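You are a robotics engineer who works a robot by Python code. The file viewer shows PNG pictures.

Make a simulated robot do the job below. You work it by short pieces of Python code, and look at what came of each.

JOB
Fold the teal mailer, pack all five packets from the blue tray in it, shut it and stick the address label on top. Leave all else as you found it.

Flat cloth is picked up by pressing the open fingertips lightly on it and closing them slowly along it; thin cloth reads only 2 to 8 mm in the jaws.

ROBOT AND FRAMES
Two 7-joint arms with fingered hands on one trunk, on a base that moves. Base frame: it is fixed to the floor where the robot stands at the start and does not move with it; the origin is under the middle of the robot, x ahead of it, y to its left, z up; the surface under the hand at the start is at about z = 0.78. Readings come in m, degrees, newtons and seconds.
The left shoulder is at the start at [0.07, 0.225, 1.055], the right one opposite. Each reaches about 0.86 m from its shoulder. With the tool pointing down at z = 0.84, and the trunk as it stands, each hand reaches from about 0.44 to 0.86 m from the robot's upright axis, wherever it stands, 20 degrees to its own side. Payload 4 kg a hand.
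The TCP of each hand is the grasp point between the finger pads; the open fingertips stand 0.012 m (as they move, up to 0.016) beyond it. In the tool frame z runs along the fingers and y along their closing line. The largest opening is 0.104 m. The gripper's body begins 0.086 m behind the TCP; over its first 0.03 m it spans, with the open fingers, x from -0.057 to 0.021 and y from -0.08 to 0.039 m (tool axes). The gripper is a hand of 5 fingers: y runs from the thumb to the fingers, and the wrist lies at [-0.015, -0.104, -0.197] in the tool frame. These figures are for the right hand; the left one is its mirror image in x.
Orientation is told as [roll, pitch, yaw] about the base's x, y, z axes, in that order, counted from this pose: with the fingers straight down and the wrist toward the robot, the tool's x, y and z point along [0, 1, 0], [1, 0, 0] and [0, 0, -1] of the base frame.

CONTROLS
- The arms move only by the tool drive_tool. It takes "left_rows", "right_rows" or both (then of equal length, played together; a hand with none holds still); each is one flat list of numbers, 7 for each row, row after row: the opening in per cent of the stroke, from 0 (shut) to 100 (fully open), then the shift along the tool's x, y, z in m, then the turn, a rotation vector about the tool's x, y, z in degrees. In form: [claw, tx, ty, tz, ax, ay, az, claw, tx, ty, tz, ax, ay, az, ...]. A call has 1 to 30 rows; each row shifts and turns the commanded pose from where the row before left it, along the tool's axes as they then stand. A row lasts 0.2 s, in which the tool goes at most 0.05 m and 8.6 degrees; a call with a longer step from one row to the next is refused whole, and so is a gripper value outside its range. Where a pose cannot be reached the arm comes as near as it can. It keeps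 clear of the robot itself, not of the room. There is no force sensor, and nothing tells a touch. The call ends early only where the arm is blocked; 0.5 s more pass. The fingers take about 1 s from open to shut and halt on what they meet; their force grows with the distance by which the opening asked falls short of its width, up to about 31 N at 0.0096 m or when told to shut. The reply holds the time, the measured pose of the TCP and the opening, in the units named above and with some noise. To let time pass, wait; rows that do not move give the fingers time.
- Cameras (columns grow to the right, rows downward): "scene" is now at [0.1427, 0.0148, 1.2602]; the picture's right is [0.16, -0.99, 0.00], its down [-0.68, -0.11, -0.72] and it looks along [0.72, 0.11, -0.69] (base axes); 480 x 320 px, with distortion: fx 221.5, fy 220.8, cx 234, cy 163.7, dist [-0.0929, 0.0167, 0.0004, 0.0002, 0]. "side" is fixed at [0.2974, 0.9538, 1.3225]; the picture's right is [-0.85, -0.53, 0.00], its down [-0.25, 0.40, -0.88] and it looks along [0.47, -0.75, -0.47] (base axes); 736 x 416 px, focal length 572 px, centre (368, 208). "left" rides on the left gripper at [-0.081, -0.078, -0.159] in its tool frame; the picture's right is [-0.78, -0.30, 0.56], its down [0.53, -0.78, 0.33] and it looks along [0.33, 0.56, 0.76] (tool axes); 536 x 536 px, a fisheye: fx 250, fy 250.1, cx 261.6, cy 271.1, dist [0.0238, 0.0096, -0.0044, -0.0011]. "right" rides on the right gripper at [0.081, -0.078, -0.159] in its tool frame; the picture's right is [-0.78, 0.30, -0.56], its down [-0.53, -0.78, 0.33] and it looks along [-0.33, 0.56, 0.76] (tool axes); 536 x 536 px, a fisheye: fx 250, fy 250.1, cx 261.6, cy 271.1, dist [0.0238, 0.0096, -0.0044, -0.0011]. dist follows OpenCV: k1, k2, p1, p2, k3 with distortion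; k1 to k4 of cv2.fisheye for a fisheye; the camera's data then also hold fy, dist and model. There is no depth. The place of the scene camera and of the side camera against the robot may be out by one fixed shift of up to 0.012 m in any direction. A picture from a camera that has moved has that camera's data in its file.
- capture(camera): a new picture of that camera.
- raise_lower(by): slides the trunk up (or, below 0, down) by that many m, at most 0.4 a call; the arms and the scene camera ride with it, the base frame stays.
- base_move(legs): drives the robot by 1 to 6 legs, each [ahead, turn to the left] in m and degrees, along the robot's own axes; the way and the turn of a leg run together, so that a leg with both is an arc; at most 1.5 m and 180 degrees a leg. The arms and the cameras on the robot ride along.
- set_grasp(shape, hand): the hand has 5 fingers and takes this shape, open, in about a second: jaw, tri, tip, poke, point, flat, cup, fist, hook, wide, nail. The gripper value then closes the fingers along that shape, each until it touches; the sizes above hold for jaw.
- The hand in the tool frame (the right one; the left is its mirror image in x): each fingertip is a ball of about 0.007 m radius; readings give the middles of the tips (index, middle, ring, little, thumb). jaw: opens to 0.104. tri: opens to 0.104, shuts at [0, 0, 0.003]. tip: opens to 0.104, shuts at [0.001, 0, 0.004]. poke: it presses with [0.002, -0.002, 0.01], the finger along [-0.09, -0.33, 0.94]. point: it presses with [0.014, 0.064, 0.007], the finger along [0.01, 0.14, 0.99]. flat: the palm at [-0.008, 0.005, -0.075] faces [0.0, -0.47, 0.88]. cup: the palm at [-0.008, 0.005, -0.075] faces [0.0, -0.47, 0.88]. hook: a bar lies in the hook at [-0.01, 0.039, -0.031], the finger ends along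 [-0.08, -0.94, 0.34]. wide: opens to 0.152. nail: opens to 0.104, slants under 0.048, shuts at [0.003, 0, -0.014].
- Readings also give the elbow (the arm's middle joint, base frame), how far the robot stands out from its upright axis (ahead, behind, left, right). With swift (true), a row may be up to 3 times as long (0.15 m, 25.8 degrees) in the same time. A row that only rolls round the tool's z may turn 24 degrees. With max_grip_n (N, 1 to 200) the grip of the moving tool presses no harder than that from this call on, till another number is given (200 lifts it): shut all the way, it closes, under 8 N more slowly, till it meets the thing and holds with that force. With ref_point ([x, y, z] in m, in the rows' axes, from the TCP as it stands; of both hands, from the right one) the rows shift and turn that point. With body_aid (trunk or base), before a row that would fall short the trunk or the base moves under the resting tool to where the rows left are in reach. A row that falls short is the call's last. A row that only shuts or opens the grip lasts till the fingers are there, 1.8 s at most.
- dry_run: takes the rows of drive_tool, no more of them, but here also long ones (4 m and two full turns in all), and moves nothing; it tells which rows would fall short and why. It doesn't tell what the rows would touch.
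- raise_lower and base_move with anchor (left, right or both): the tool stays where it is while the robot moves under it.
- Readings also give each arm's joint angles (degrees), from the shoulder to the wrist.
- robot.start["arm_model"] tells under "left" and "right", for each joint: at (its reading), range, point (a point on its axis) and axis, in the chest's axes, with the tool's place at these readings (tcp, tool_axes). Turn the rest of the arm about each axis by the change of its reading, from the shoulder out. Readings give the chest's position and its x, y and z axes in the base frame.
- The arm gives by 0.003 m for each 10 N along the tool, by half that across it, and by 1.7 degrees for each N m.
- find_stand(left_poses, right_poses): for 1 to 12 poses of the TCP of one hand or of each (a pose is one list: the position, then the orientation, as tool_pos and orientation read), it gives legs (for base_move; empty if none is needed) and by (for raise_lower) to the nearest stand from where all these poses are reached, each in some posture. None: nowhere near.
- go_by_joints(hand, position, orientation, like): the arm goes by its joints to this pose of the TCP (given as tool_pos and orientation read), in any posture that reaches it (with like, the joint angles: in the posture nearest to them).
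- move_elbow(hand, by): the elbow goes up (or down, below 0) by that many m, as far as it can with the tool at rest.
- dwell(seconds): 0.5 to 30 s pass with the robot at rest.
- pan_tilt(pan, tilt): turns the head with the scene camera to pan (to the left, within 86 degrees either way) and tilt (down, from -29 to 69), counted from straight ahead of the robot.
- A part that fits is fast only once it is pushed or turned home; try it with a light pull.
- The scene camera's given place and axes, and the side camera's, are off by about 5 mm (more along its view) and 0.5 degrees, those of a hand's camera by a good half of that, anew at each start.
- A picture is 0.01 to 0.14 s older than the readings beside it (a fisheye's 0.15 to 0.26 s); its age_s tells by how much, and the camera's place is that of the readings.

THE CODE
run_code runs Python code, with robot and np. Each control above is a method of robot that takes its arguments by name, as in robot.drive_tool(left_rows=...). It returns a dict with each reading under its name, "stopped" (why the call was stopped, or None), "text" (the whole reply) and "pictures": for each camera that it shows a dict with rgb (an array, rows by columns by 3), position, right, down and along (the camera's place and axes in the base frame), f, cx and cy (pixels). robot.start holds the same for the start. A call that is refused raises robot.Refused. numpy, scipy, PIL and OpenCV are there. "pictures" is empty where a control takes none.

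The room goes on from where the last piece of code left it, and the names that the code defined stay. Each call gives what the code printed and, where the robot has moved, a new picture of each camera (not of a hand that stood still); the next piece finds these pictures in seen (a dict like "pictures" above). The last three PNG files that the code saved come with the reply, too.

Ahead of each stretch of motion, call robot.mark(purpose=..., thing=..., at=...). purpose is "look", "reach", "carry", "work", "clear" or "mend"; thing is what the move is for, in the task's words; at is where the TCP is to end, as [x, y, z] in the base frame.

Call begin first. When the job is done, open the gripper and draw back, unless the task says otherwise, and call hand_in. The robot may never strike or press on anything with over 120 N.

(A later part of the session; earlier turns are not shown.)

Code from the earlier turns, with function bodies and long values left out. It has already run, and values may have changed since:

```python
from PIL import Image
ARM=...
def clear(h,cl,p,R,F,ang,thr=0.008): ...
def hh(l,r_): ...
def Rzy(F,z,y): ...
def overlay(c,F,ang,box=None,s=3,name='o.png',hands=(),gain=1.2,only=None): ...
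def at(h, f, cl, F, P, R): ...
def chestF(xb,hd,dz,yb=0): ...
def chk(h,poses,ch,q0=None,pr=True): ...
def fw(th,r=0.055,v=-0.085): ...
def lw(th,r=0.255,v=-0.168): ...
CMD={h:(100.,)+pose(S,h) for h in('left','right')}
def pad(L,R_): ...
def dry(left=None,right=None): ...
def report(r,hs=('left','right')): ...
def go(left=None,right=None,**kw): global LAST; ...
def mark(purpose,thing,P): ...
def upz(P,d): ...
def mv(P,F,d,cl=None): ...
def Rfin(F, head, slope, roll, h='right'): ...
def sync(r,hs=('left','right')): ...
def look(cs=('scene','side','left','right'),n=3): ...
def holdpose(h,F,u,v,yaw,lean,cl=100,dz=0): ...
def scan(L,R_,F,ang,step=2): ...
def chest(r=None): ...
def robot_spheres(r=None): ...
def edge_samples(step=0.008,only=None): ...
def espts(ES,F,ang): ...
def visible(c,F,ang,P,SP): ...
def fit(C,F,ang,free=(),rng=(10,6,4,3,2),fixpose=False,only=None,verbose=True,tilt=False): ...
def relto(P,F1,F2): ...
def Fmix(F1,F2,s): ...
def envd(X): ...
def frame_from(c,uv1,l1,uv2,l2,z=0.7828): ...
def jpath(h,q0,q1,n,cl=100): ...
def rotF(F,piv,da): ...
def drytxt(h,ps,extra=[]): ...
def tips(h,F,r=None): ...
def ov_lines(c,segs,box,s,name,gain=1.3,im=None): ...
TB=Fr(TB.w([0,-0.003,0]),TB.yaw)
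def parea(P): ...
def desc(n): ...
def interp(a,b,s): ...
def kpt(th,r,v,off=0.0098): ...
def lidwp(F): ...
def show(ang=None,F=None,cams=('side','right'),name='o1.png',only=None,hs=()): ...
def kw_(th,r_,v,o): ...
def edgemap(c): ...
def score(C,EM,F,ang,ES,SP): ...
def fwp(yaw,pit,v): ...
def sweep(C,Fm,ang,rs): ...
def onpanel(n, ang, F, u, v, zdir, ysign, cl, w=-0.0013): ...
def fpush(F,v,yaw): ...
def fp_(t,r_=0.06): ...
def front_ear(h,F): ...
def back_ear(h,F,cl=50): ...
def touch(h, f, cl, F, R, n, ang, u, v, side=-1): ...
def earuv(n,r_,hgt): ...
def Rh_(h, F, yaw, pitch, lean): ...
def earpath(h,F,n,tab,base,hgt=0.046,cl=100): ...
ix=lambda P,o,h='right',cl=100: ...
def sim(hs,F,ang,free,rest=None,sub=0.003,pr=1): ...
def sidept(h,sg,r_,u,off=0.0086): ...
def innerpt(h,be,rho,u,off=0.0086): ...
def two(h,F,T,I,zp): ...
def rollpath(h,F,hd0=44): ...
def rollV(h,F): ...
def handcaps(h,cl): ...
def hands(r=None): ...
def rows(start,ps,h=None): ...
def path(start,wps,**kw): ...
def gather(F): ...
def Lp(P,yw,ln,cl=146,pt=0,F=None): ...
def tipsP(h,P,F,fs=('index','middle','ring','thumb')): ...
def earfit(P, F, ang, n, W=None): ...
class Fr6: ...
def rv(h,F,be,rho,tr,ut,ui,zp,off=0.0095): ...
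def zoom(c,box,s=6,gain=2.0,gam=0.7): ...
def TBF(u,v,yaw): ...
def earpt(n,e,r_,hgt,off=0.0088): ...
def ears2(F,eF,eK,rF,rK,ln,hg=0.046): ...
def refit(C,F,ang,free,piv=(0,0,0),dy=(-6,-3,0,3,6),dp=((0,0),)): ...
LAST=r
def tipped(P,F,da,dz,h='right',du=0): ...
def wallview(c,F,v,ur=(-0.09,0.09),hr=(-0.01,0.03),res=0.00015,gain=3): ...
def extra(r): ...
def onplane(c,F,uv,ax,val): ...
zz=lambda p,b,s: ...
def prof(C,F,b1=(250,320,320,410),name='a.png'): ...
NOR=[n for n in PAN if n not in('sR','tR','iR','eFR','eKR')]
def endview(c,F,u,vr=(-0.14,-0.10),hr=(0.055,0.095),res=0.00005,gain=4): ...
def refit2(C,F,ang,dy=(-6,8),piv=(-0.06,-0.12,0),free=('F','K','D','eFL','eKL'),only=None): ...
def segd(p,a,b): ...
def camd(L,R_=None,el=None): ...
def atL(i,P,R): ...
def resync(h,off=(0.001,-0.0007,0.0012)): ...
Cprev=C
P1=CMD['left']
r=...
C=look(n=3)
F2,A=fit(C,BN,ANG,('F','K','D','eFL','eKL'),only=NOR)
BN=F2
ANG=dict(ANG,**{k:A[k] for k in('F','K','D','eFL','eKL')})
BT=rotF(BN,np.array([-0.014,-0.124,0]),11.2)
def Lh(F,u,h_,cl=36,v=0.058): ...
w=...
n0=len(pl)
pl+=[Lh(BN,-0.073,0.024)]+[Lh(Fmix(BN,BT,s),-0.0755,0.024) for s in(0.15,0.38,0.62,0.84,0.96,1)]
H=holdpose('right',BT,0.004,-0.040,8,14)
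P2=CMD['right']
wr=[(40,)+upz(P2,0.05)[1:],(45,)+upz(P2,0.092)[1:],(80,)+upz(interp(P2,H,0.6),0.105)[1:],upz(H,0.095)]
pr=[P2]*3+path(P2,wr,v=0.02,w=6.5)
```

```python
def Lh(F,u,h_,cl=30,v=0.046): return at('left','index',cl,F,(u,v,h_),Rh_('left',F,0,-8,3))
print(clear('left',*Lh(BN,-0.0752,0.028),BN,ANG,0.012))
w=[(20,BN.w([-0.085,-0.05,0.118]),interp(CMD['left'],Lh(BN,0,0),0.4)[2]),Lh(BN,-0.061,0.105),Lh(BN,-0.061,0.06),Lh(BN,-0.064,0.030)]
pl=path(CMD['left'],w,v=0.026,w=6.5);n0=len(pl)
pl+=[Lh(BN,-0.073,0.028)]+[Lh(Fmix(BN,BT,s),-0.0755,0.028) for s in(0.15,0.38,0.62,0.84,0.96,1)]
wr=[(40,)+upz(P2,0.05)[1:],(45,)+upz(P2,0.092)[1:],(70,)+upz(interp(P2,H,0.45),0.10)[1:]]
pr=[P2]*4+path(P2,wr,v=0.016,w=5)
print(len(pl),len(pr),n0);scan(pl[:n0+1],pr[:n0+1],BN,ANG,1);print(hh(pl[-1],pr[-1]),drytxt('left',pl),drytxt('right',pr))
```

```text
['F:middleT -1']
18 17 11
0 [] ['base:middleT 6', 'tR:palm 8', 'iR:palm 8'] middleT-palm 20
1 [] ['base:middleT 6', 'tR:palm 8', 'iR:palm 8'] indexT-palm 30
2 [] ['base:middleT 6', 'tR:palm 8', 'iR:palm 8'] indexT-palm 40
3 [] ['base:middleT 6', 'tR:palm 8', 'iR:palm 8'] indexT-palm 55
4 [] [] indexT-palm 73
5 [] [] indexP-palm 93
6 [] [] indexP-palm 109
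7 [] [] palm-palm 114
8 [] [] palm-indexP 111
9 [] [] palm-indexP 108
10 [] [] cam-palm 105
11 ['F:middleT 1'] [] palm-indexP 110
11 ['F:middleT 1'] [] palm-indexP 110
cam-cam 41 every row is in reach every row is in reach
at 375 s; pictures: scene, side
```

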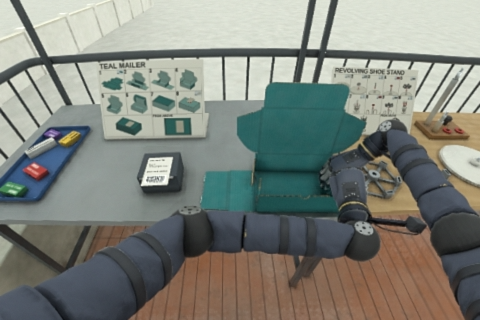

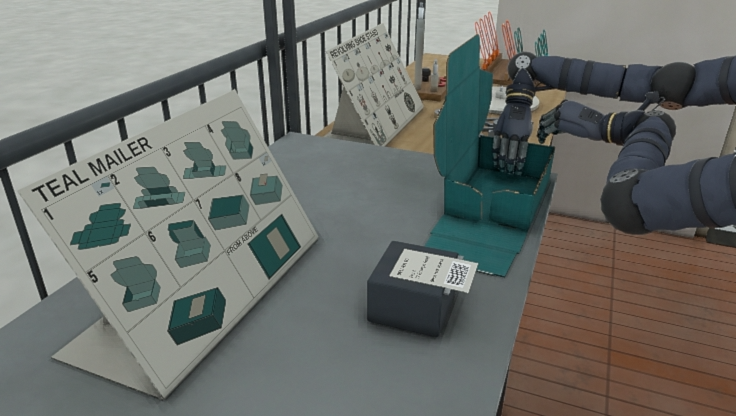

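```python
mark('carry','mailer: turn so that the left flap overhangs the table edge',pl[-1])
r=go(left=pl,right=pr)
C=look(n=2);F2,A=refit2(C,BT,ANG,dy=(-9,2),piv=(-0.0755,0.07,0));print(tips('left',F2),TB.l(F2.w([[0,0,0],[-0.064,0.255,0]])))
show(A,F2,('right','side'),'a.png')
```

```text
t 378.9 rows 18
left pos [ 0.5111 -0.0895  0.8205] err mm [2.1 0.4 3.2] rot 0.3 w 0.0331 q [  66.    2.  -80.   94.   36. -104.  102.] elb [0.3989, 0.2146, 0.9822]
right pos [ 0.6422 -0.1929  0.8962] err mm [-0.1 -2.2 -0.7] rot 0.3 w 0.0694 q [ 60.  36. -43.  81.  78. -82. -40.] elb [0.342, -0.4087, 0.9966]
[(655, -3.75, 0.0), (652, -4.5, 0.004), (651, -4.5, 0.0)]
fit [ 0.6164 -0.1131  0.7828] yaw 14.8 {'F': np.float64(89.8), 'K': np.float64(89.4), 'D': np.float64(-4.8), 'eFL': np.float64(96.6), 'eKL': np.float64(83.1)} med res 0.19 {'scene': 193, 'side': 463, 'left': 266, 'right': 331}
[[-0.0729  0.0455  0.0308]
 [-0.0737  0.0612  0.0309]
 [-0.0751  0.0792  0.0325]
 [-0.0728  0.0951  0.0427]
 [-0.1191  0.0473  0.0373]] [[ 0.072   0.1706  0.0028]
 [-0.0104  0.4203  0.0028]]
at 379 s; pictures: scene, right, left, side, a.png
```

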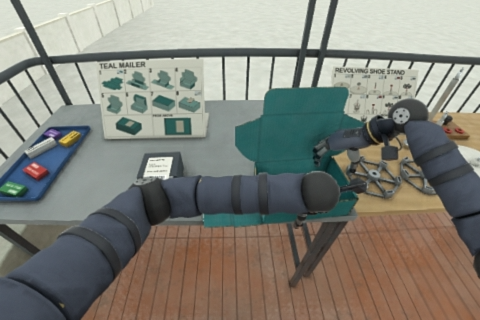

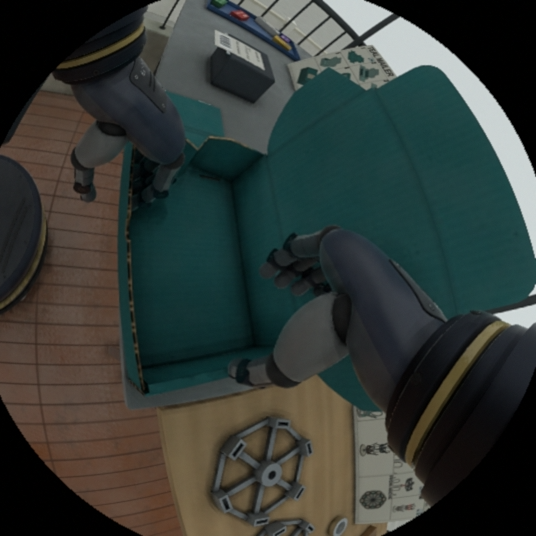

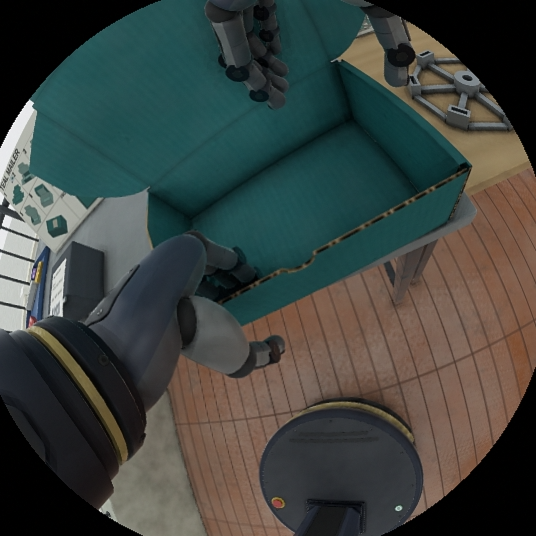

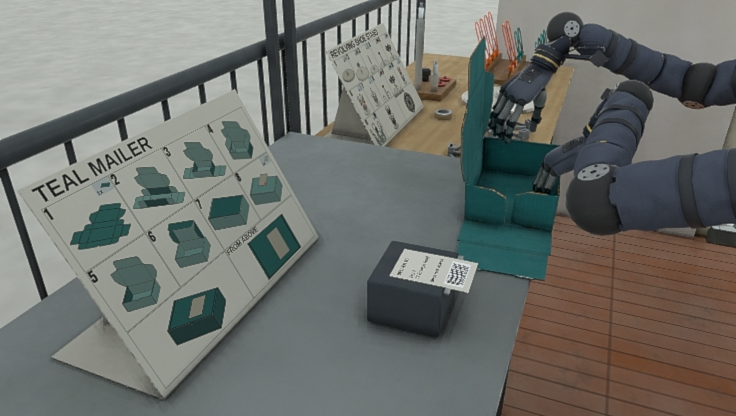

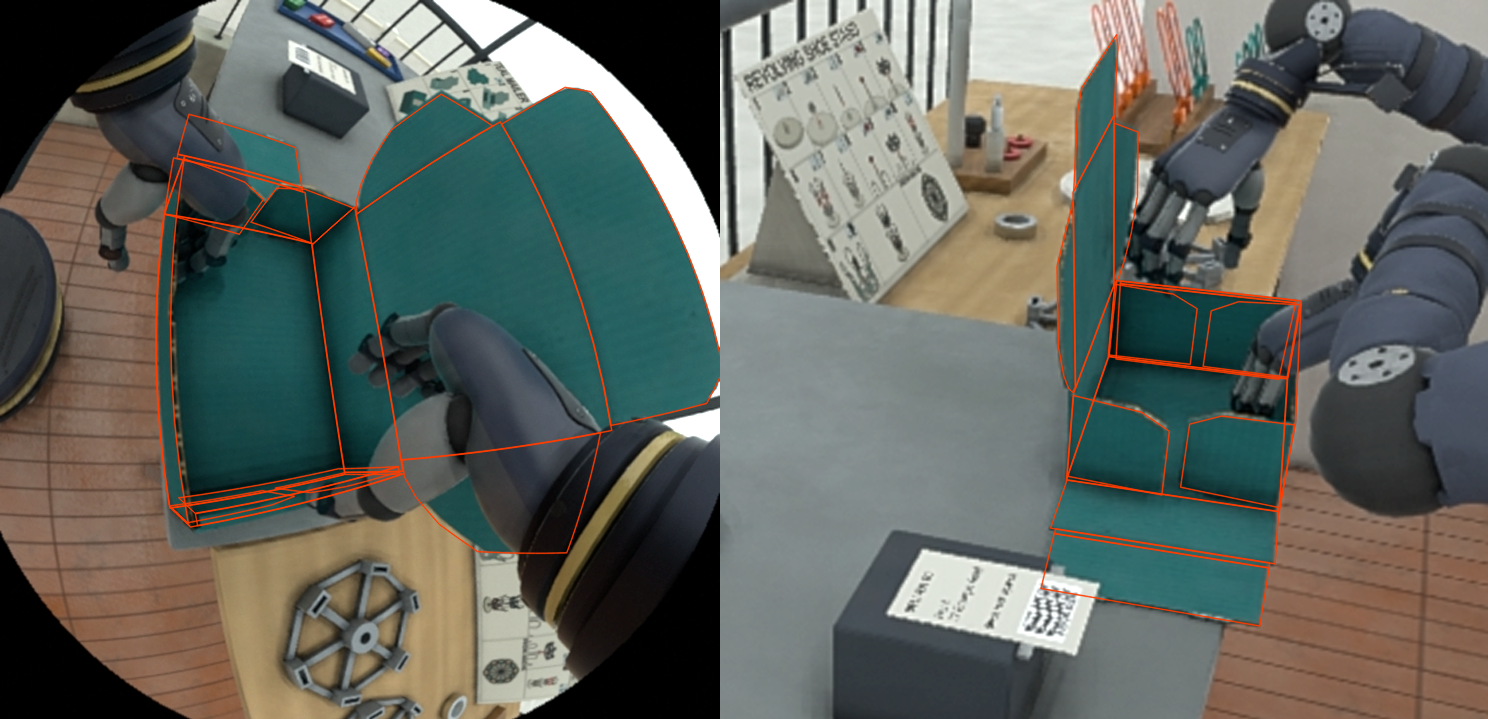

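```python
BN=F2;ANG=dict(ANG,**{k:A[k] for k in('F','K','D','eFL','eKL')})
print(ARM['left']['range'] if 'range' in ARM['left'] else ARM['left'].keys())
BT=rotF(BN,np.array([-0.05,-0.25,0]),1.6);print(BT.o,BT.yaw,TB.l(BT.w([[0,0,0],[-0.064,0.255,0]])))
W,_=rollpath('left',BT);V=rollV('left',BT)
for q0 in([22,51,-77,118,-75,-65,132],[40,20,-40,110,60,-70,-30]):
    print('from',q0);chk('left',(W+V) if q0[0]==22 else (W+V)[::-1],chest(),q0)
```

```text
dict_keys(['at', 'rng', 'pt', 'ax', 'tcp', 'R'])
[ 0.6093 -0.1136  0.7828] 16.427577501143585 [[ 0.0649  0.1714  0.0028]
 [-0.0244  0.4187  0.0028]]
from [22, 51, -77, 118, -75, -65, 132]
   [ 23.  52. -78. 117. -77. -61. 136.] err 0 mm 0 deg elbow [0.19 0.47 0.92]
   [ 26.  54. -76. 123. -71. -60. 130.] err 0 mm 0 deg elbow [0.19 0.48 0.93]
   [ 29.  52. -73. 128. -61. -61. 128.] err 0 mm 0 deg elbow [0.21 0.47 0.93]
   [ 30.  45. -71. 126. -56. -62. 132.] err 0 mm 0 deg elbow [0.23 0.44 0.9 ]
   [ 32.  38. -72. 122. -56. -63. 129.] err 0 mm 0 deg elbow [0.24 0.41 0.89]
   [ 33.  37. -74. 117. -60. -57. 132.] err 0 mm 0 deg elbow [0.25 0.41 0.89]
   [ 42.  42. -80. 116. -58. -41. 123.] err 0 mm 0 deg elbow [0.27 0.43 0.93]
   [ 59.  42. -93. 116. -39. -37. 100.] err 0 mm 0 deg elbow [0.32 0.43 0.98]
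   [  83.   38. -111.  113.  -13.  -27.   85.] err 0 mm 0 deg elbow [0.36 0.41 1.08]
   [ 105.   25. -131.  106.    4.  -14.   88.] err 0 mm 0 deg elbow [0.39 0.35 1.18]
   [ 114.   14. -143.   99.   10.   -0.   93.] err 0 mm 0 deg elbow [0.4  0.29 1.23]
   [ 114.   13. -145.   95.   10.    7.   94.] err 0 mm 0 deg elbow [0.4  0.29 1.23]
from [40, 20, -40, 110, 60, -70, -30]
   [ 43.  18. -43.  95.  58. -76. -26.] err 0 mm 0 deg elbow [0.33 0.31 0.89]
   [ 42.  18. -43.  99.  53. -73. -23.] err 0 mm 0 deg elbow [0.32 0.31 0.89]
   [ 35.  19. -40. 106.  48. -64. -21.] err 0 mm 0 deg elbow [0.29 0.32 0.86]
   [ 22.  19. -34. 113.  39. -48. -19.] err 0 mm 0 deg elbow [0.23 0.32 0.83]
   [  8.  13. -26. 116.  33. -31. -17.] err 0 mm 0 deg elbow [0.16 0.29 0.8 ]
   [ -1.   7. -21. 116.  38. -18. -12.] err 0 mm 0 deg elbow [0.11 0.26 0.79]
   [-11. -11. -13. 117.  34. -13. -10.] err 0 mm 0 deg elbow [0.05 0.16 0.79]
   [-14. -19. -10. 122.  30. -17.  -9.] err 0 mm 0 deg elbow [0.04 0.11 0.81]
   [-15. -15.  -7. 126.  33. -20.  -7.] err 0 mm 0 deg elbow [0.03 0.13 0.8 ]
   [-17.  -4.  -6. 128.  34. -16. -10.] err 0 mm 0 deg elbow [0.02 0.2  0.79]
   [-20.   8.  -9. 123.  35.  -3. -10.] err 0 mm 0 deg elbow [0.   0.27 0.8 ]
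   [-21.  13. -13. 117.  35.   6.  -9.] err 0 mm 0 deg elbow [-0.    0.29  0.81]
at 379 s; pictures: none, as the robot has not moved
```

```python
print(ARM['left']['rng'])
P1=CMD['left'];La=relto(P1,BN,BT)
H=holdpose('right',BT,0.002,-0.042,8,14,cl=92)
Wp=mv(W[0],BT,[-0.045,0.03,0.0])
wl=[mv(La,BT,[0.010,0,0.012],cl=34),mv(La,BT,[0.012,0.004,0.075],cl=40),(70,BT.w([-0.125,0.19,0.10]),interp(La,Wp,0.5)[2]),Wp]
pl=[interp(P1,La,0.55),La]+path(La,wl,v=0.024,w=7)
pr=[CMD['right']]*4+path(CMD['right'],[upz(H,0.092),upz(H,0.03),upz(H,0.002)],v=0.018,w=5)+[upz(H,-0.004),upz(H,-0.009)]
print(len(pl),len(pr));scan(pl,pr,BT,ANG,2);print(drytxt('left',pl),drytxt('right',pr))
```

```text
[[ -66.  170.]
 [ -23.  147.]
 [-147.  147.]
 [   2.  144.]
 [-164.  164.]
 [-115.  115.]
 [-172.  172.]]
17 21
0 ['F:middleT 2'] [] cam-cam 41
2 [] [] cam-cam 26
4 [] [] cam-cam -7
6 [] [] cam-cam 1
8 [] [] cam-cam 73
10 [] [] palm-cam 116
12 [] [] indexP-cam 151
14 [] [] indexP-cam 188
16 [] [] indexT-cam 213
18 [] ['base:indexT 2', 'table:indexT 5'] indexT-cam 200
20 [] ['base:thumbT -8', 'table:indexT -6'] indexT-cam 197
20 [] ['base:thumbT -8', 'table:indexT -6'] indexT-cam 197
left hand would fall short: row 13 (row 13: joint 4 at its end (1 is at the shoulder); short by 0.017 m and 5.0 degrees; another posture of the arm reaches the last pose; with body_aid the robot looks for a place from which the rows are in reach) every row is in reach
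at 379 s; pictures: scene, side
```

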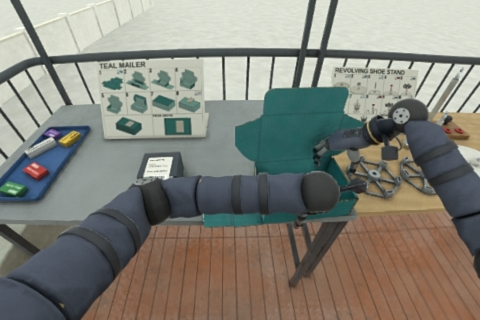

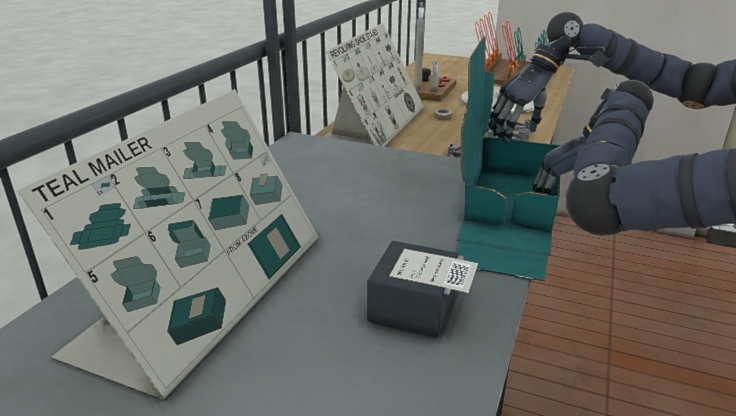

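```python
Wp=mv(W[0],BT,[-0.032,0.018,0.0])
Lup=mv(La,BT,[0.014,0.008,0.072],cl=40)
wl=[mv(La,BT,[0.010,0,0.012],cl=34),Lup,(70,BT.w([-0.06,0.18,0.115]),interp(La,Wp,0.5)[2]),upz(Wp,0.045),Wp]
pl=[interp(P1,La,0.55),La]+path(La,wl,v=0.024,w=7)
pr=[CMD['right']]*8+path(CMD['right'],[upz(H,0.092),upz(H,0.03),upz(H,0.002)],v=0.02,w=5.5)+[upz(H,-0.004),upz(H,-0.009)]
print(len(pl),len(pr));scan(pl,pr,BT,ANG,1);print(drytxt('left',pl),drytxt('right',pr))
```

```text
19 24
0 ['F:middleT 2'] [] cam-cam 41
1 ['F:middleT -2'] [] cam-cam 41
2 [] [] cam-cam 27
3 [] [] cam-cam 17
4 [] [] cam-cam 19
5 [] [] cam-cam 26
6 [] [] cam-cam 50
7 [] [] cam-cam 87
8 [] [] cam-cam 103
9 [] [] cam-cam 123
10 [] [] cam-cam 140
11 [] [] cam-cam 156
12 [] [] palm-cam 181
13 [] [] indexP-cam 192
14 [] [] indexP-cam 200
15 [] [] indexT-cam 206
16 [] [] indexT-cam 211
17 [] [] indexT-cam 216
18 [] [] indexT-cam 218
19 [] [] indexT-cam 207
20 [] [] indexT-cam 199
21 [] ['base:indexT 2', 'table:indexT 5'] indexT-cam 192
22 [] ['base:indexT -4', 'table:indexT -1'] indexT-cam 190
23 [] ['base:thumbT -8', 'table:indexT -6'] indexT-cam 189
23 [] ['base:thumbT -8', 'table:indexT -6'] indexT-cam 189
every row is in reach every row is in reach
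at 379 s; pictures: scene, side
```

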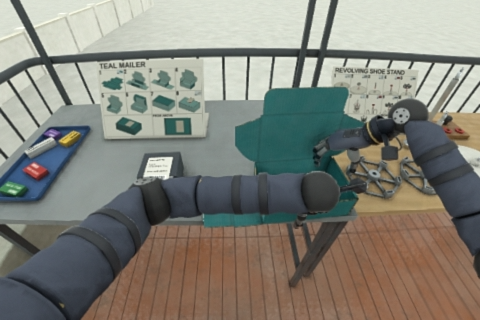

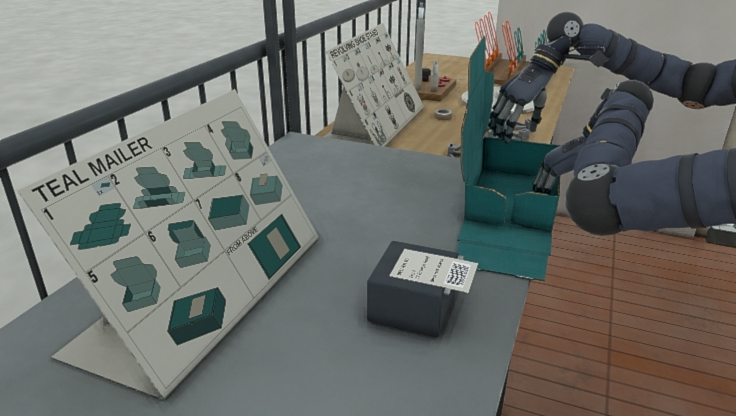

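```python
mark('reach','left side wall (thumb under the overhang); right hand holds the floor',Wp)
r=go(left=pl,right=pr)
C=look(n=2);F2,A=refit2(C,BT,ANG,dy=(-4,4),piv=(-0.0755,0.07,0));print(tips('left',F2),tips('right',F2),TB.l(F2.w([[0,0,0],[-0.064,0.255,0]])))
show(A,F2,('left','side'),'a.png',hs=hands())
```

```text
t 384.9 rows 24
left pos [0.4717 0.1302 0.8148] err mm [ 1.5 -0.3  2.5] rot 0.3 w 0.098 q [  56.   50. -123.  122.  -69.  -86.  142.] elb [0.2746, 0.4708, 0.9821]
right pos [ 0.6236 -0.1523  0.7929] err mm [0.5 1.1 8.9] rot 0.1 w 0.0956 q [ 46.  34. -54. 101.  28. -74.  24.] elb [0.3058, -0.3927, 0.9268]
[(780, -0.25, 0.004), (775, -1.0, 0.004), (739, 0.5, 0.004)]
fit [ 0.6126 -0.1159  0.7828] yaw 16.1 {'F': np.float64(90.4), 'K': np.float64(88.1), 'D': np.float64(-2.8), 'eFL': np.float64(99.0), 'eKL': np.float64(81.4)} med res 0.12 {'scene': 417, 'side': 460, 'left': 383, 'right': 223}
[[-0.0366  0.2677  0.0791]
 [-0.0264  0.2812  0.0756]
 [-0.0187  0.2968  0.0727]
 [-0.0256  0.32    0.0733]
 [-0.0984  0.275  -0.0181]] [[ 0.0548 -0.0252  0.0061]
 [ 0.0556 -0.0412  0.0103]
 [ 0.0584 -0.0578  0.0177]
 [ 0.059  -0.0674  0.0387]
 [-0.0546 -0.0472  0.0066]] [[ 0.0678  0.1685  0.0028]
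 [-0.0203  0.4163  0.0028]]
at 390 s; pictures: scene, right, left, side, a.png
```

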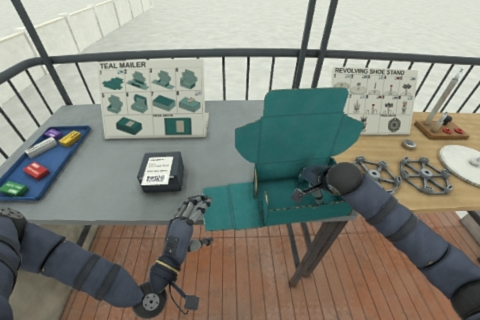

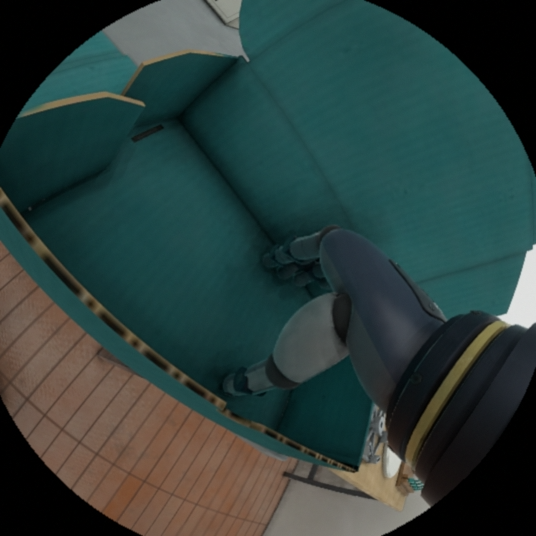

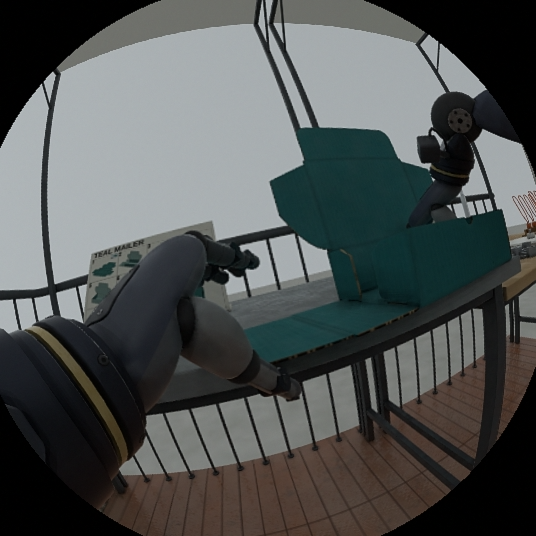

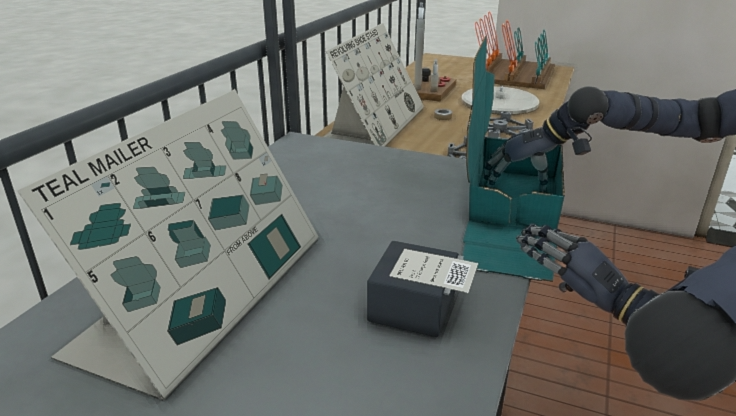

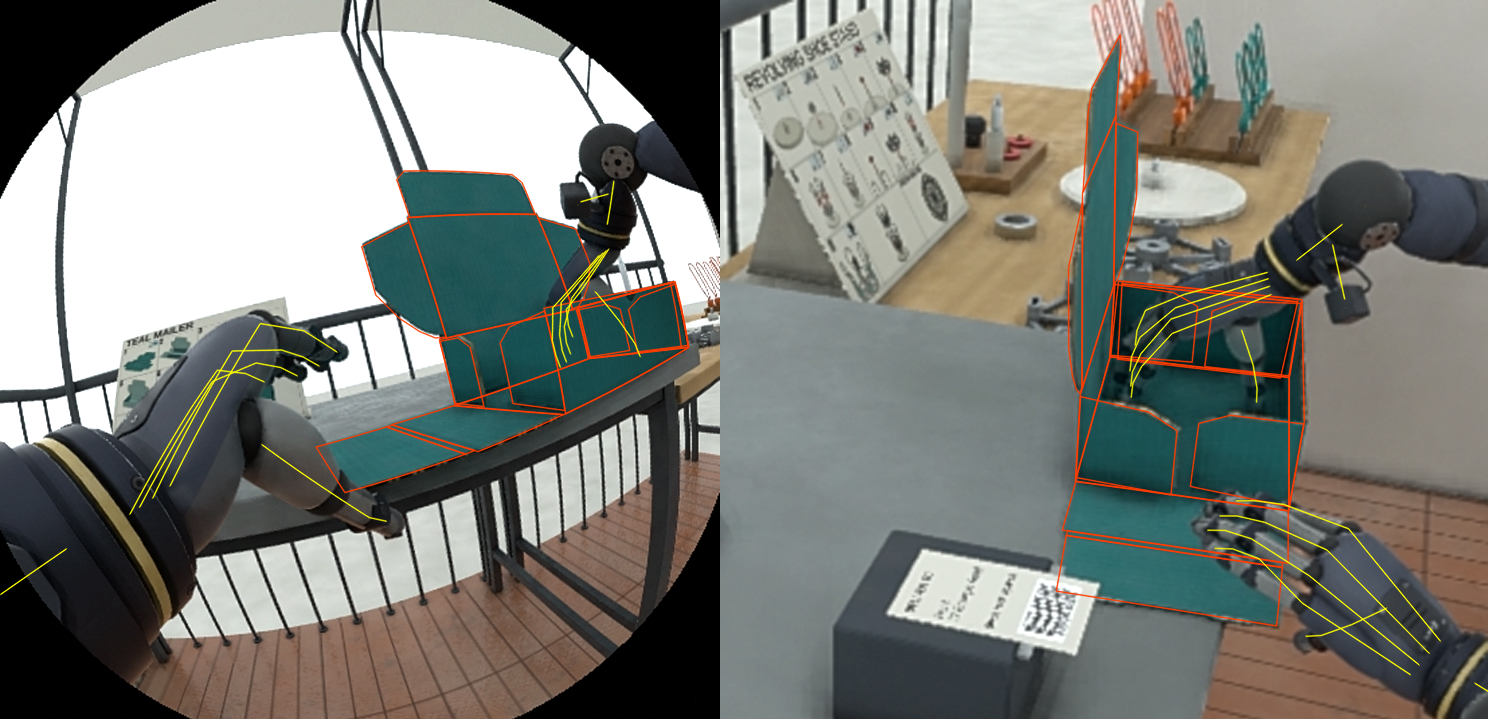

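```python
BN=F2;ANG=dict(ANG,**{k:A[k] for k in('F','K','D','eFL','eKL')})
W,_=rollpath('left',BN);V=rollV('left',BN)
W[0]=upz(W[0],-0.003)
pl=path(CMD['left'],W,v=0.014,w=4);print(len(pl),drytxt('left',pl),[hh(w,CMD['right']) for w in W+V])
print([c for c in clear('left',*W[0],BN,ANG,0.012)])
mark('work','left side wall: lift upright',W[-1])
r=go(left=pl)
C=look(n=2);A=sweep(C,BN,dict(ANG,sL=85),dict(sL=(60,95),iL=(-20,40)));F2,A=fit(C,BN,A,('F','K','D','sL','iL'));print(tips('left',F2))
show(A,F2,('right','side'),'a.png');show(A,F2,('left','scene'),'b.png')
```

```text
18 every row is in reach ['indexT-cam 185', 'indexT-cam 178', 'thumbT-cam 151', 'thumbT-cam 103', 'thumbT-cam 77', 'thumbP-cam 81', 'indexP-cam 78', 'indexP-cam 45', 'palm-cam 27', 'palm-cam 27', 'palm-cam 35', 'palm-cam 42']
['iL:thumbM -7']
t 396.1 rows 18
left pos [0.5555 0.0232 0.895 ] err mm [-1.5  2.2  9.3] rot 0.7 w 0.0909 q [  65.   37. -110.  118.  -49.  -77.  148.] elb [0.3434, 0.4084, 0.9932]
right pos [ 0.6229 -0.1531  0.792 ] err mm [-0.2  0.3  8. ] rot 0.4 w 0.091 q [ 46.  34. -54. 100.  28. -74.  23.] elb [0.311, -0.3957, 0.9279]
sL [(90.0, 80), (76.5, 46)]; iL [(-3.5, 57), (40.0, 9), (28.0, 6)]; 
fit [ 0.6174 -0.1177  0.7828] yaw 14.9 {'F': np.float64(88.5), 'K': np.float64(88.5), 'D': np.float64(-3.0), 'sL': np.float64(90.7), 'iL': np.float64(-3.7)} med res 0.13 {'scene': 368, 'side': 308, 'left': 330, 'right': 226}
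[[ 0.013   0.1529  0.1554]
 [ 0.0232  0.1643  0.1474]
 [ 0.0311  0.1781  0.1398]
 [ 0.0255  0.2014  0.1356]
 [-0.0588  0.1377  0.0801]]
at 401 s; pictures: scene, left, side, a.png, b.png
```

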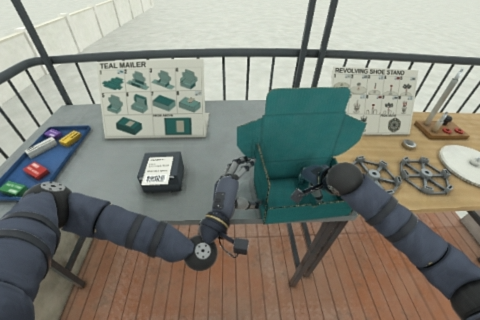

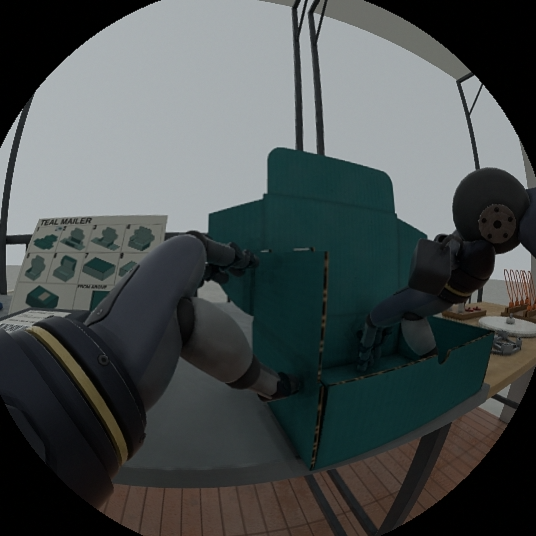

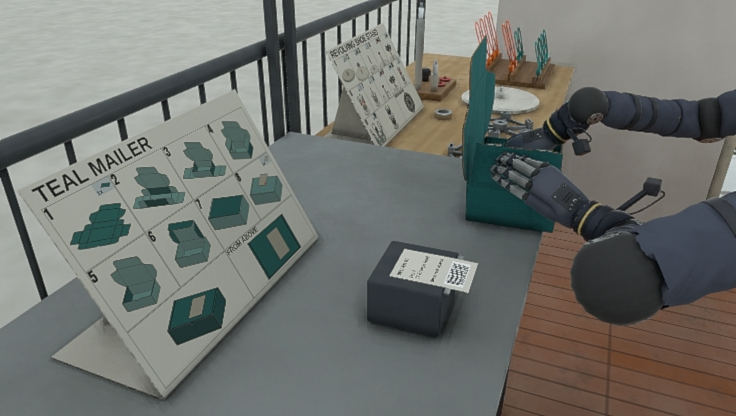

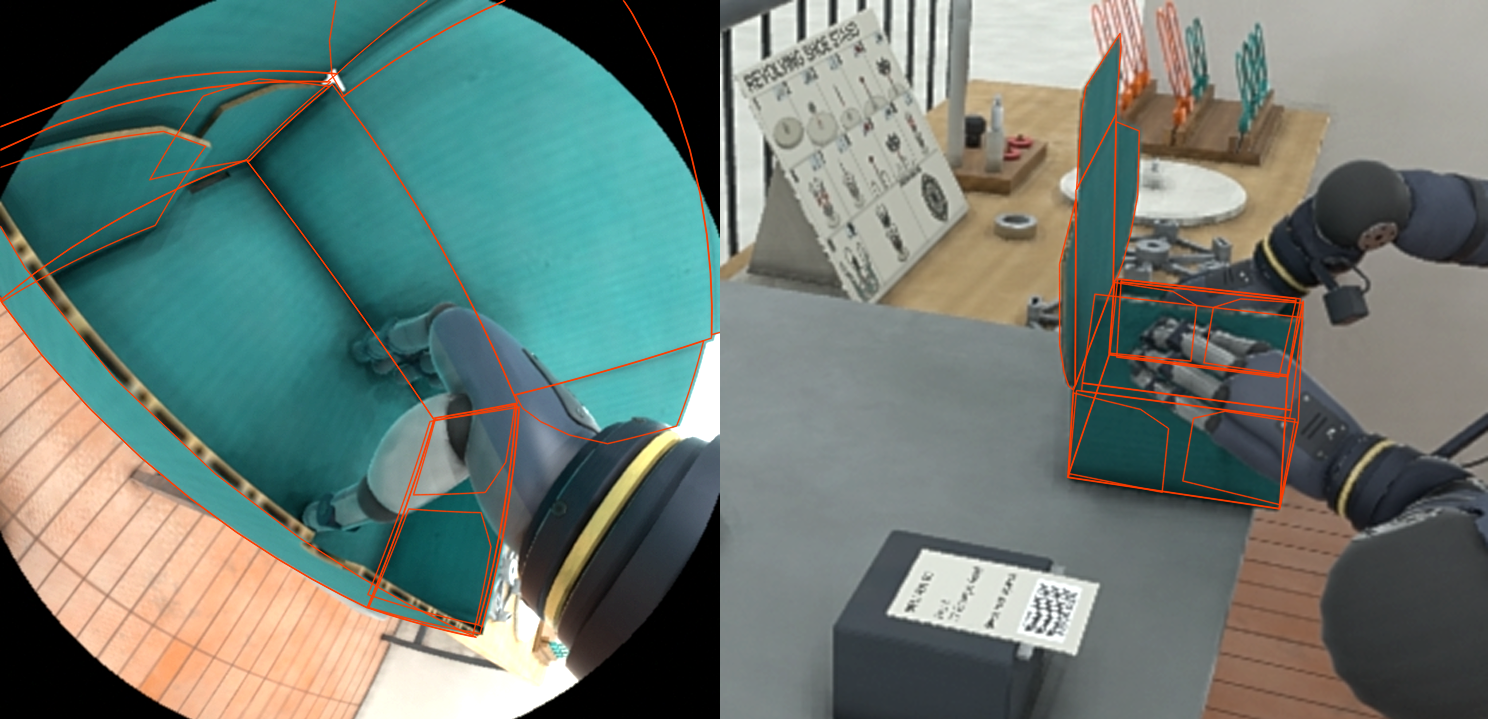

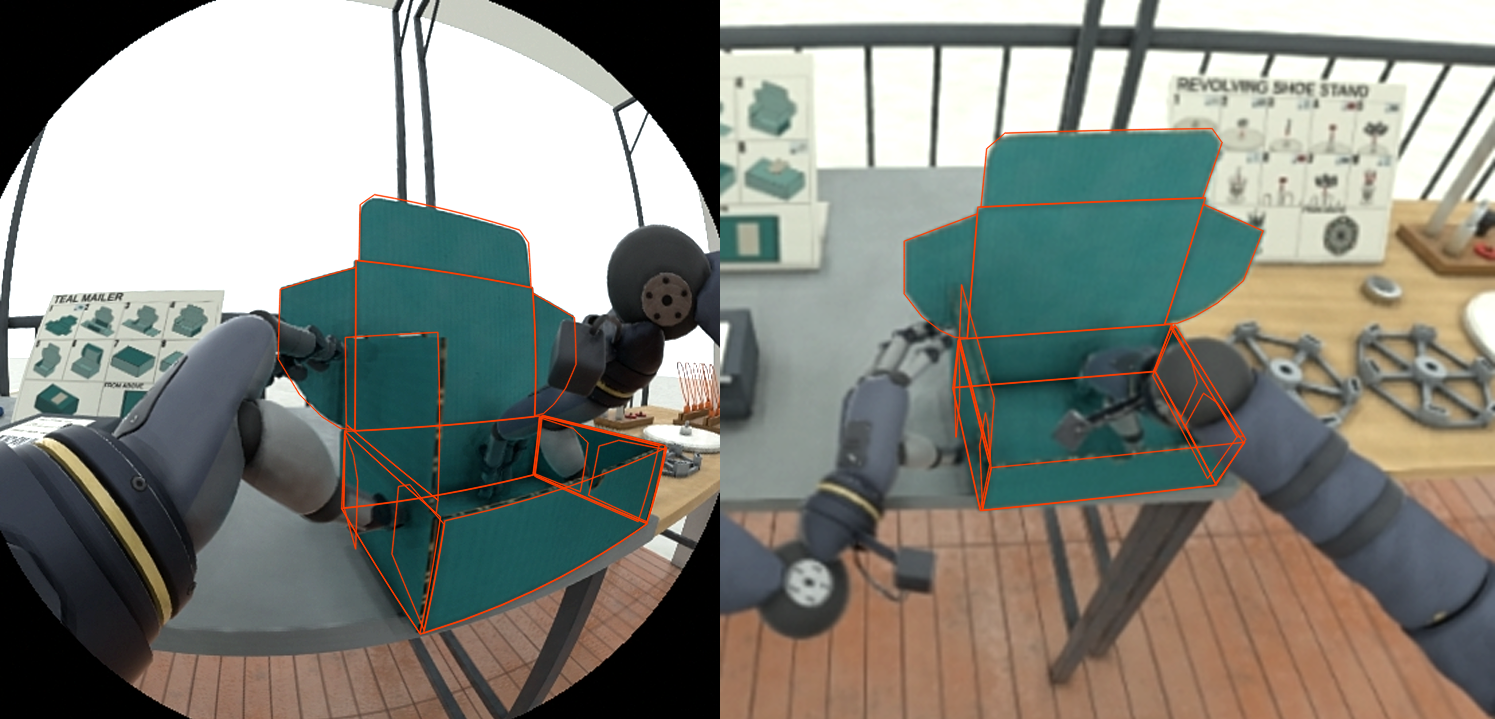

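```python
BN=F2;ANG=dict(ANG,**{k:A[k] for k in('F','K','D')});ANG.update(sL=90,eKL=90)
P1=CMD['left']
VT=[(25,0.060,0.056,-0.050,0.004,(0.55,0.8,-0.38),0.0125),(58,0.059,0.051,-0.040,-0.006,(0.46,0.6,-0.68),0.012),(90,0.058,0.048,-0.032,-0.012,(0.36,0.35,-0.9),0.011),(122,0.055,0.044,-0.026,-0.016,(0.22,0.1,-1),0.0098),(148,0.052,0.038,-0.022,-0.018,(0.14,0,-1),0.0092),(166,0.052,0.031,-0.020,-0.018,(0.06,0,-1),0.009)]
V=[rv('left',BN,*t) for t in VT]
w0=mv(P1,BN,[-0.002,0.008,0.008]);w1=mv(P1,BN,[0,0.0055,0.0])
pl=[interp(P1,w0,0.6),w0,interp(w0,w1,0.5),w1]+path(w1,V[:2],v=0.010,w=4,dc=5);print(len(pl),drytxt('left',pl))
mark('work','left inner wall: roll over',V[1])
r=go(left=pl)
C=look(n=2);F2,A=fit(C,BN,dict(ANG,tL=29,iL=29),('F','K','D','sL','iL'));print(tips('left',F2))
show(A,F2,('right','side'),'a.png');show(A,F2,('left','scene'),'b.png')
```

```text
16 every row is in reach
t 406.9 rows 16
left pos [ 0.5683 -0.0136  0.8754] err mm [0.6 1.3 4.7] rot 0.3 w 0.0805 q [  86.   35. -122.  116.  -36.  -50.  121.] elb [0.3747, 0.3988, 1.0876]
right pos [ 0.625  -0.1537  0.792 ] err mm [ 1.9 -0.3  8. ] rot 0.2 w 0.092 q [ 46.  34. -54. 100.  28. -74.  23.] elb [0.3085, -0.3949, 0.928]
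fit [ 0.6194 -0.1206  0.7828] yaw 14.2 {'F': np.float64(88.6), 'K': np.float64(88.3), 'D': np.float64(-2.9), 'sL': np.float64(89.0), 'iL': np.float64(28.9)} med res 0.13 {'scene': 284, 'side': 309, 'left': 298, 'right': 192}
[[-0.0071  0.0844  0.1229]
 [ 0.0045  0.095   0.1233]
 [ 0.0153  0.1078  0.1254]
 [ 0.023   0.1234  0.1354]
 [-0.0361  0.1385  0.0595]]
at 407 s; pictures: scene, left, side, a.png, b.png
```

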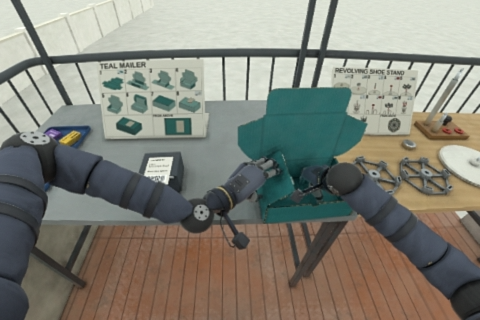

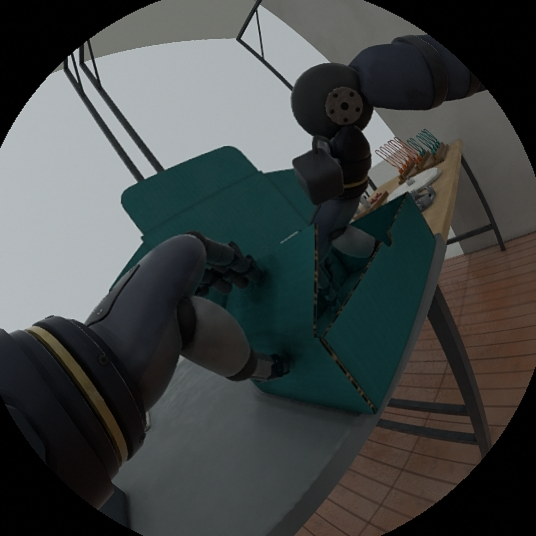

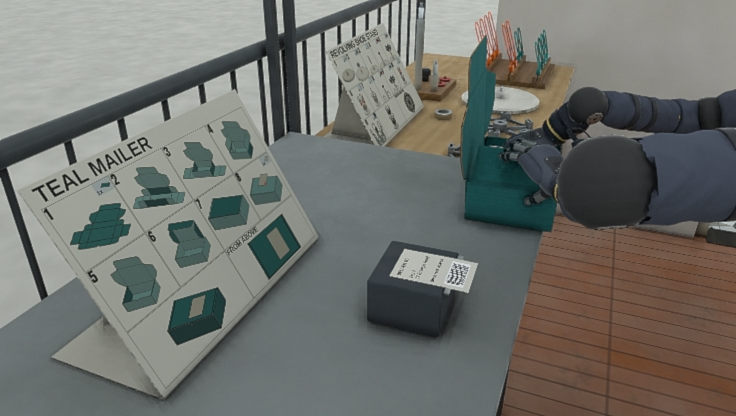

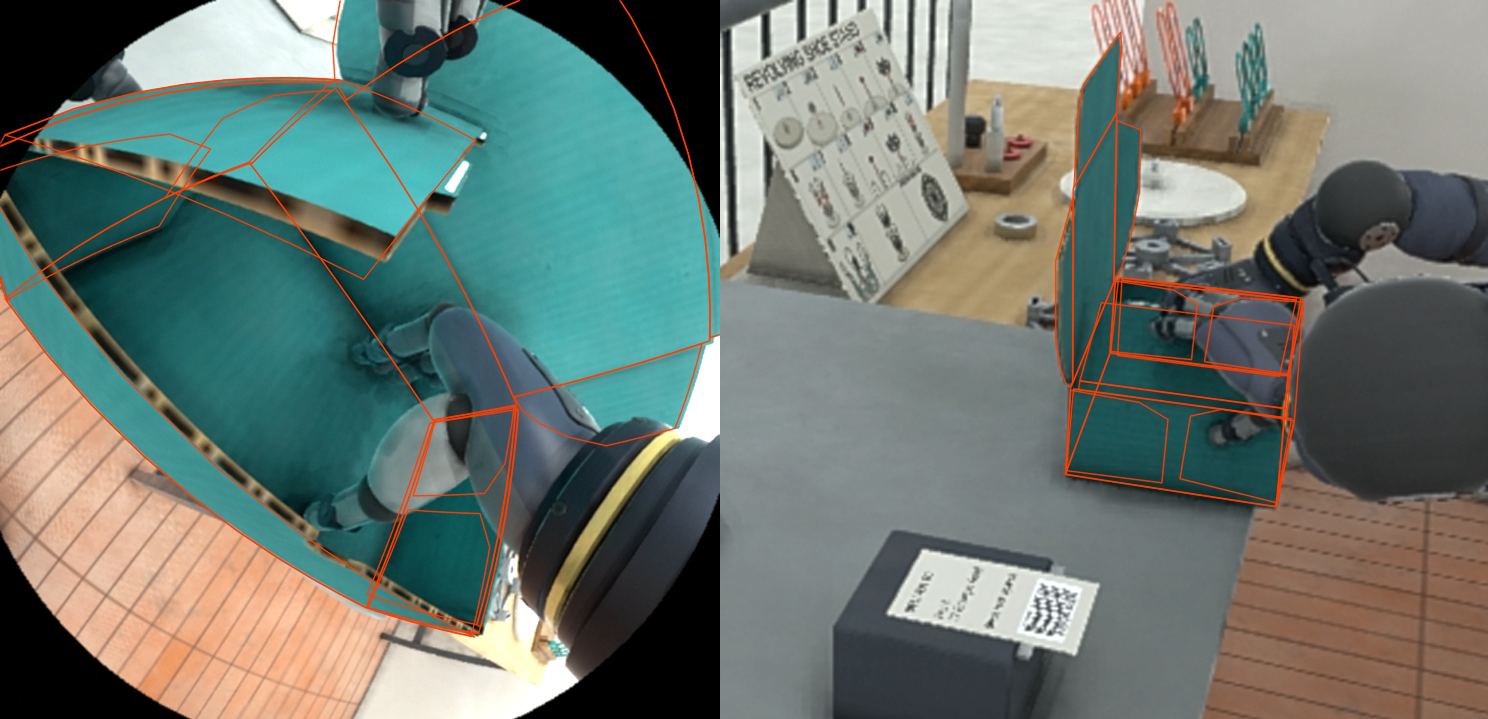

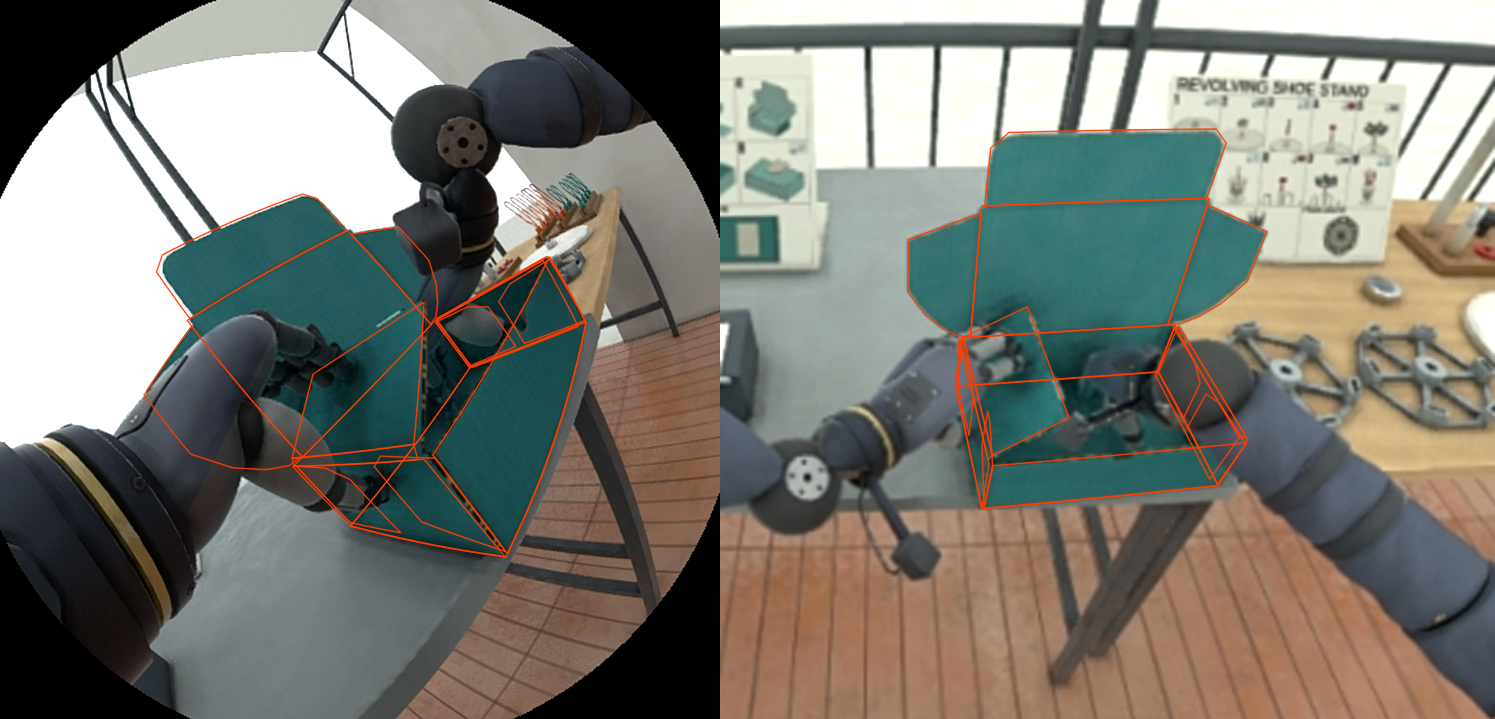

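```python
BN=F2;ANG=dict(ANG,**{k:A[k] for k in('F','K','D')})
VT=[(90,0.058,0.050,-0.031,-0.011,(0.36,0.35,-0.9),0.0115),(122,0.055,0.044,-0.026,-0.014,(0.22,0.1,-1),0.0105),(148,0.054,0.036,-0.020,-0.014,(0.12,0,-1),0.0098),(165,0.056,0.026,-0.016,-0.014,(0.02,0,-1),0.0092)]
V=[rv('left',BN,*t) for t in VT]
for v,t in zip(V,VT): print(t[0],round(v[0]),tipsP('left',v,BN).round(3).tolist(),clear('left',*v,BN,dict(ANG,tL=t[0]/2,iL=t[0]/2),0.005),hh(v,CMD['right']))
pl=path(CMD['left'],V,v=0.009,w=4,dc=4.5);print(len(pl),drytxt('left',pl,[upz(V[-1],0.05),upz(V[-1],0.1)]))
chk('left',V,chest(),LAST['left_joint angles'])
```

```text
90 70 [[-0.011, 0.065, 0.091], [0.004, 0.071, 0.093], [0.018, 0.079, 0.1], [-0.031, 0.139, 0.049]] ['sL:thumbT 3', 'iL:indexT 0'] palm-cam 32
122 54 [[-0.014, 0.07, 0.059], [0.002, 0.075, 0.061], [0.017, 0.08, 0.068], [-0.026, 0.138, 0.043]] ['sL:thumbT 2', 'tL:thumbP 3', 'iL:middleT -0'] palm-cam 36
148 36 [[-0.014, 0.085, 0.038], [0.002, 0.089, 0.039], [0.019, 0.092, 0.045], [-0.02, 0.137, 0.035]] ['sL:thumbT 1', 'tL:thumbP 2', 'iL:middleT -2'] palm-cam 48
165 23 [[-0.014, 0.098, 0.026], [0.003, 0.101, 0.026], [0.019, 0.104, 0.03], [-0.016, 0.137, 0.025]] ['sL:thumbT 1', 'iL:ringT -5'] palm-cam 61
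17 every row is in reach
   [ 102.   26. -132.  111.  -20.  -35.  114.] err 0 mm 0 deg elbow [0.39 0.36 1.16]
   [ 112.   15. -141.  104.   -8.  -18.  116.] err 0 mm 0 deg elbow [0.4  0.3  1.22]
   [ 115.    9. -145.   97.   14.   -4.  101.] err 0 mm 0 deg elbow [0.4  0.27 1.24]
   [ 112.   11. -145.   92.    3.    5.  112.] err 0 mm 0 deg elbow [0.4  0.27 1.22]
at 407 s; pictures: scene, side
```

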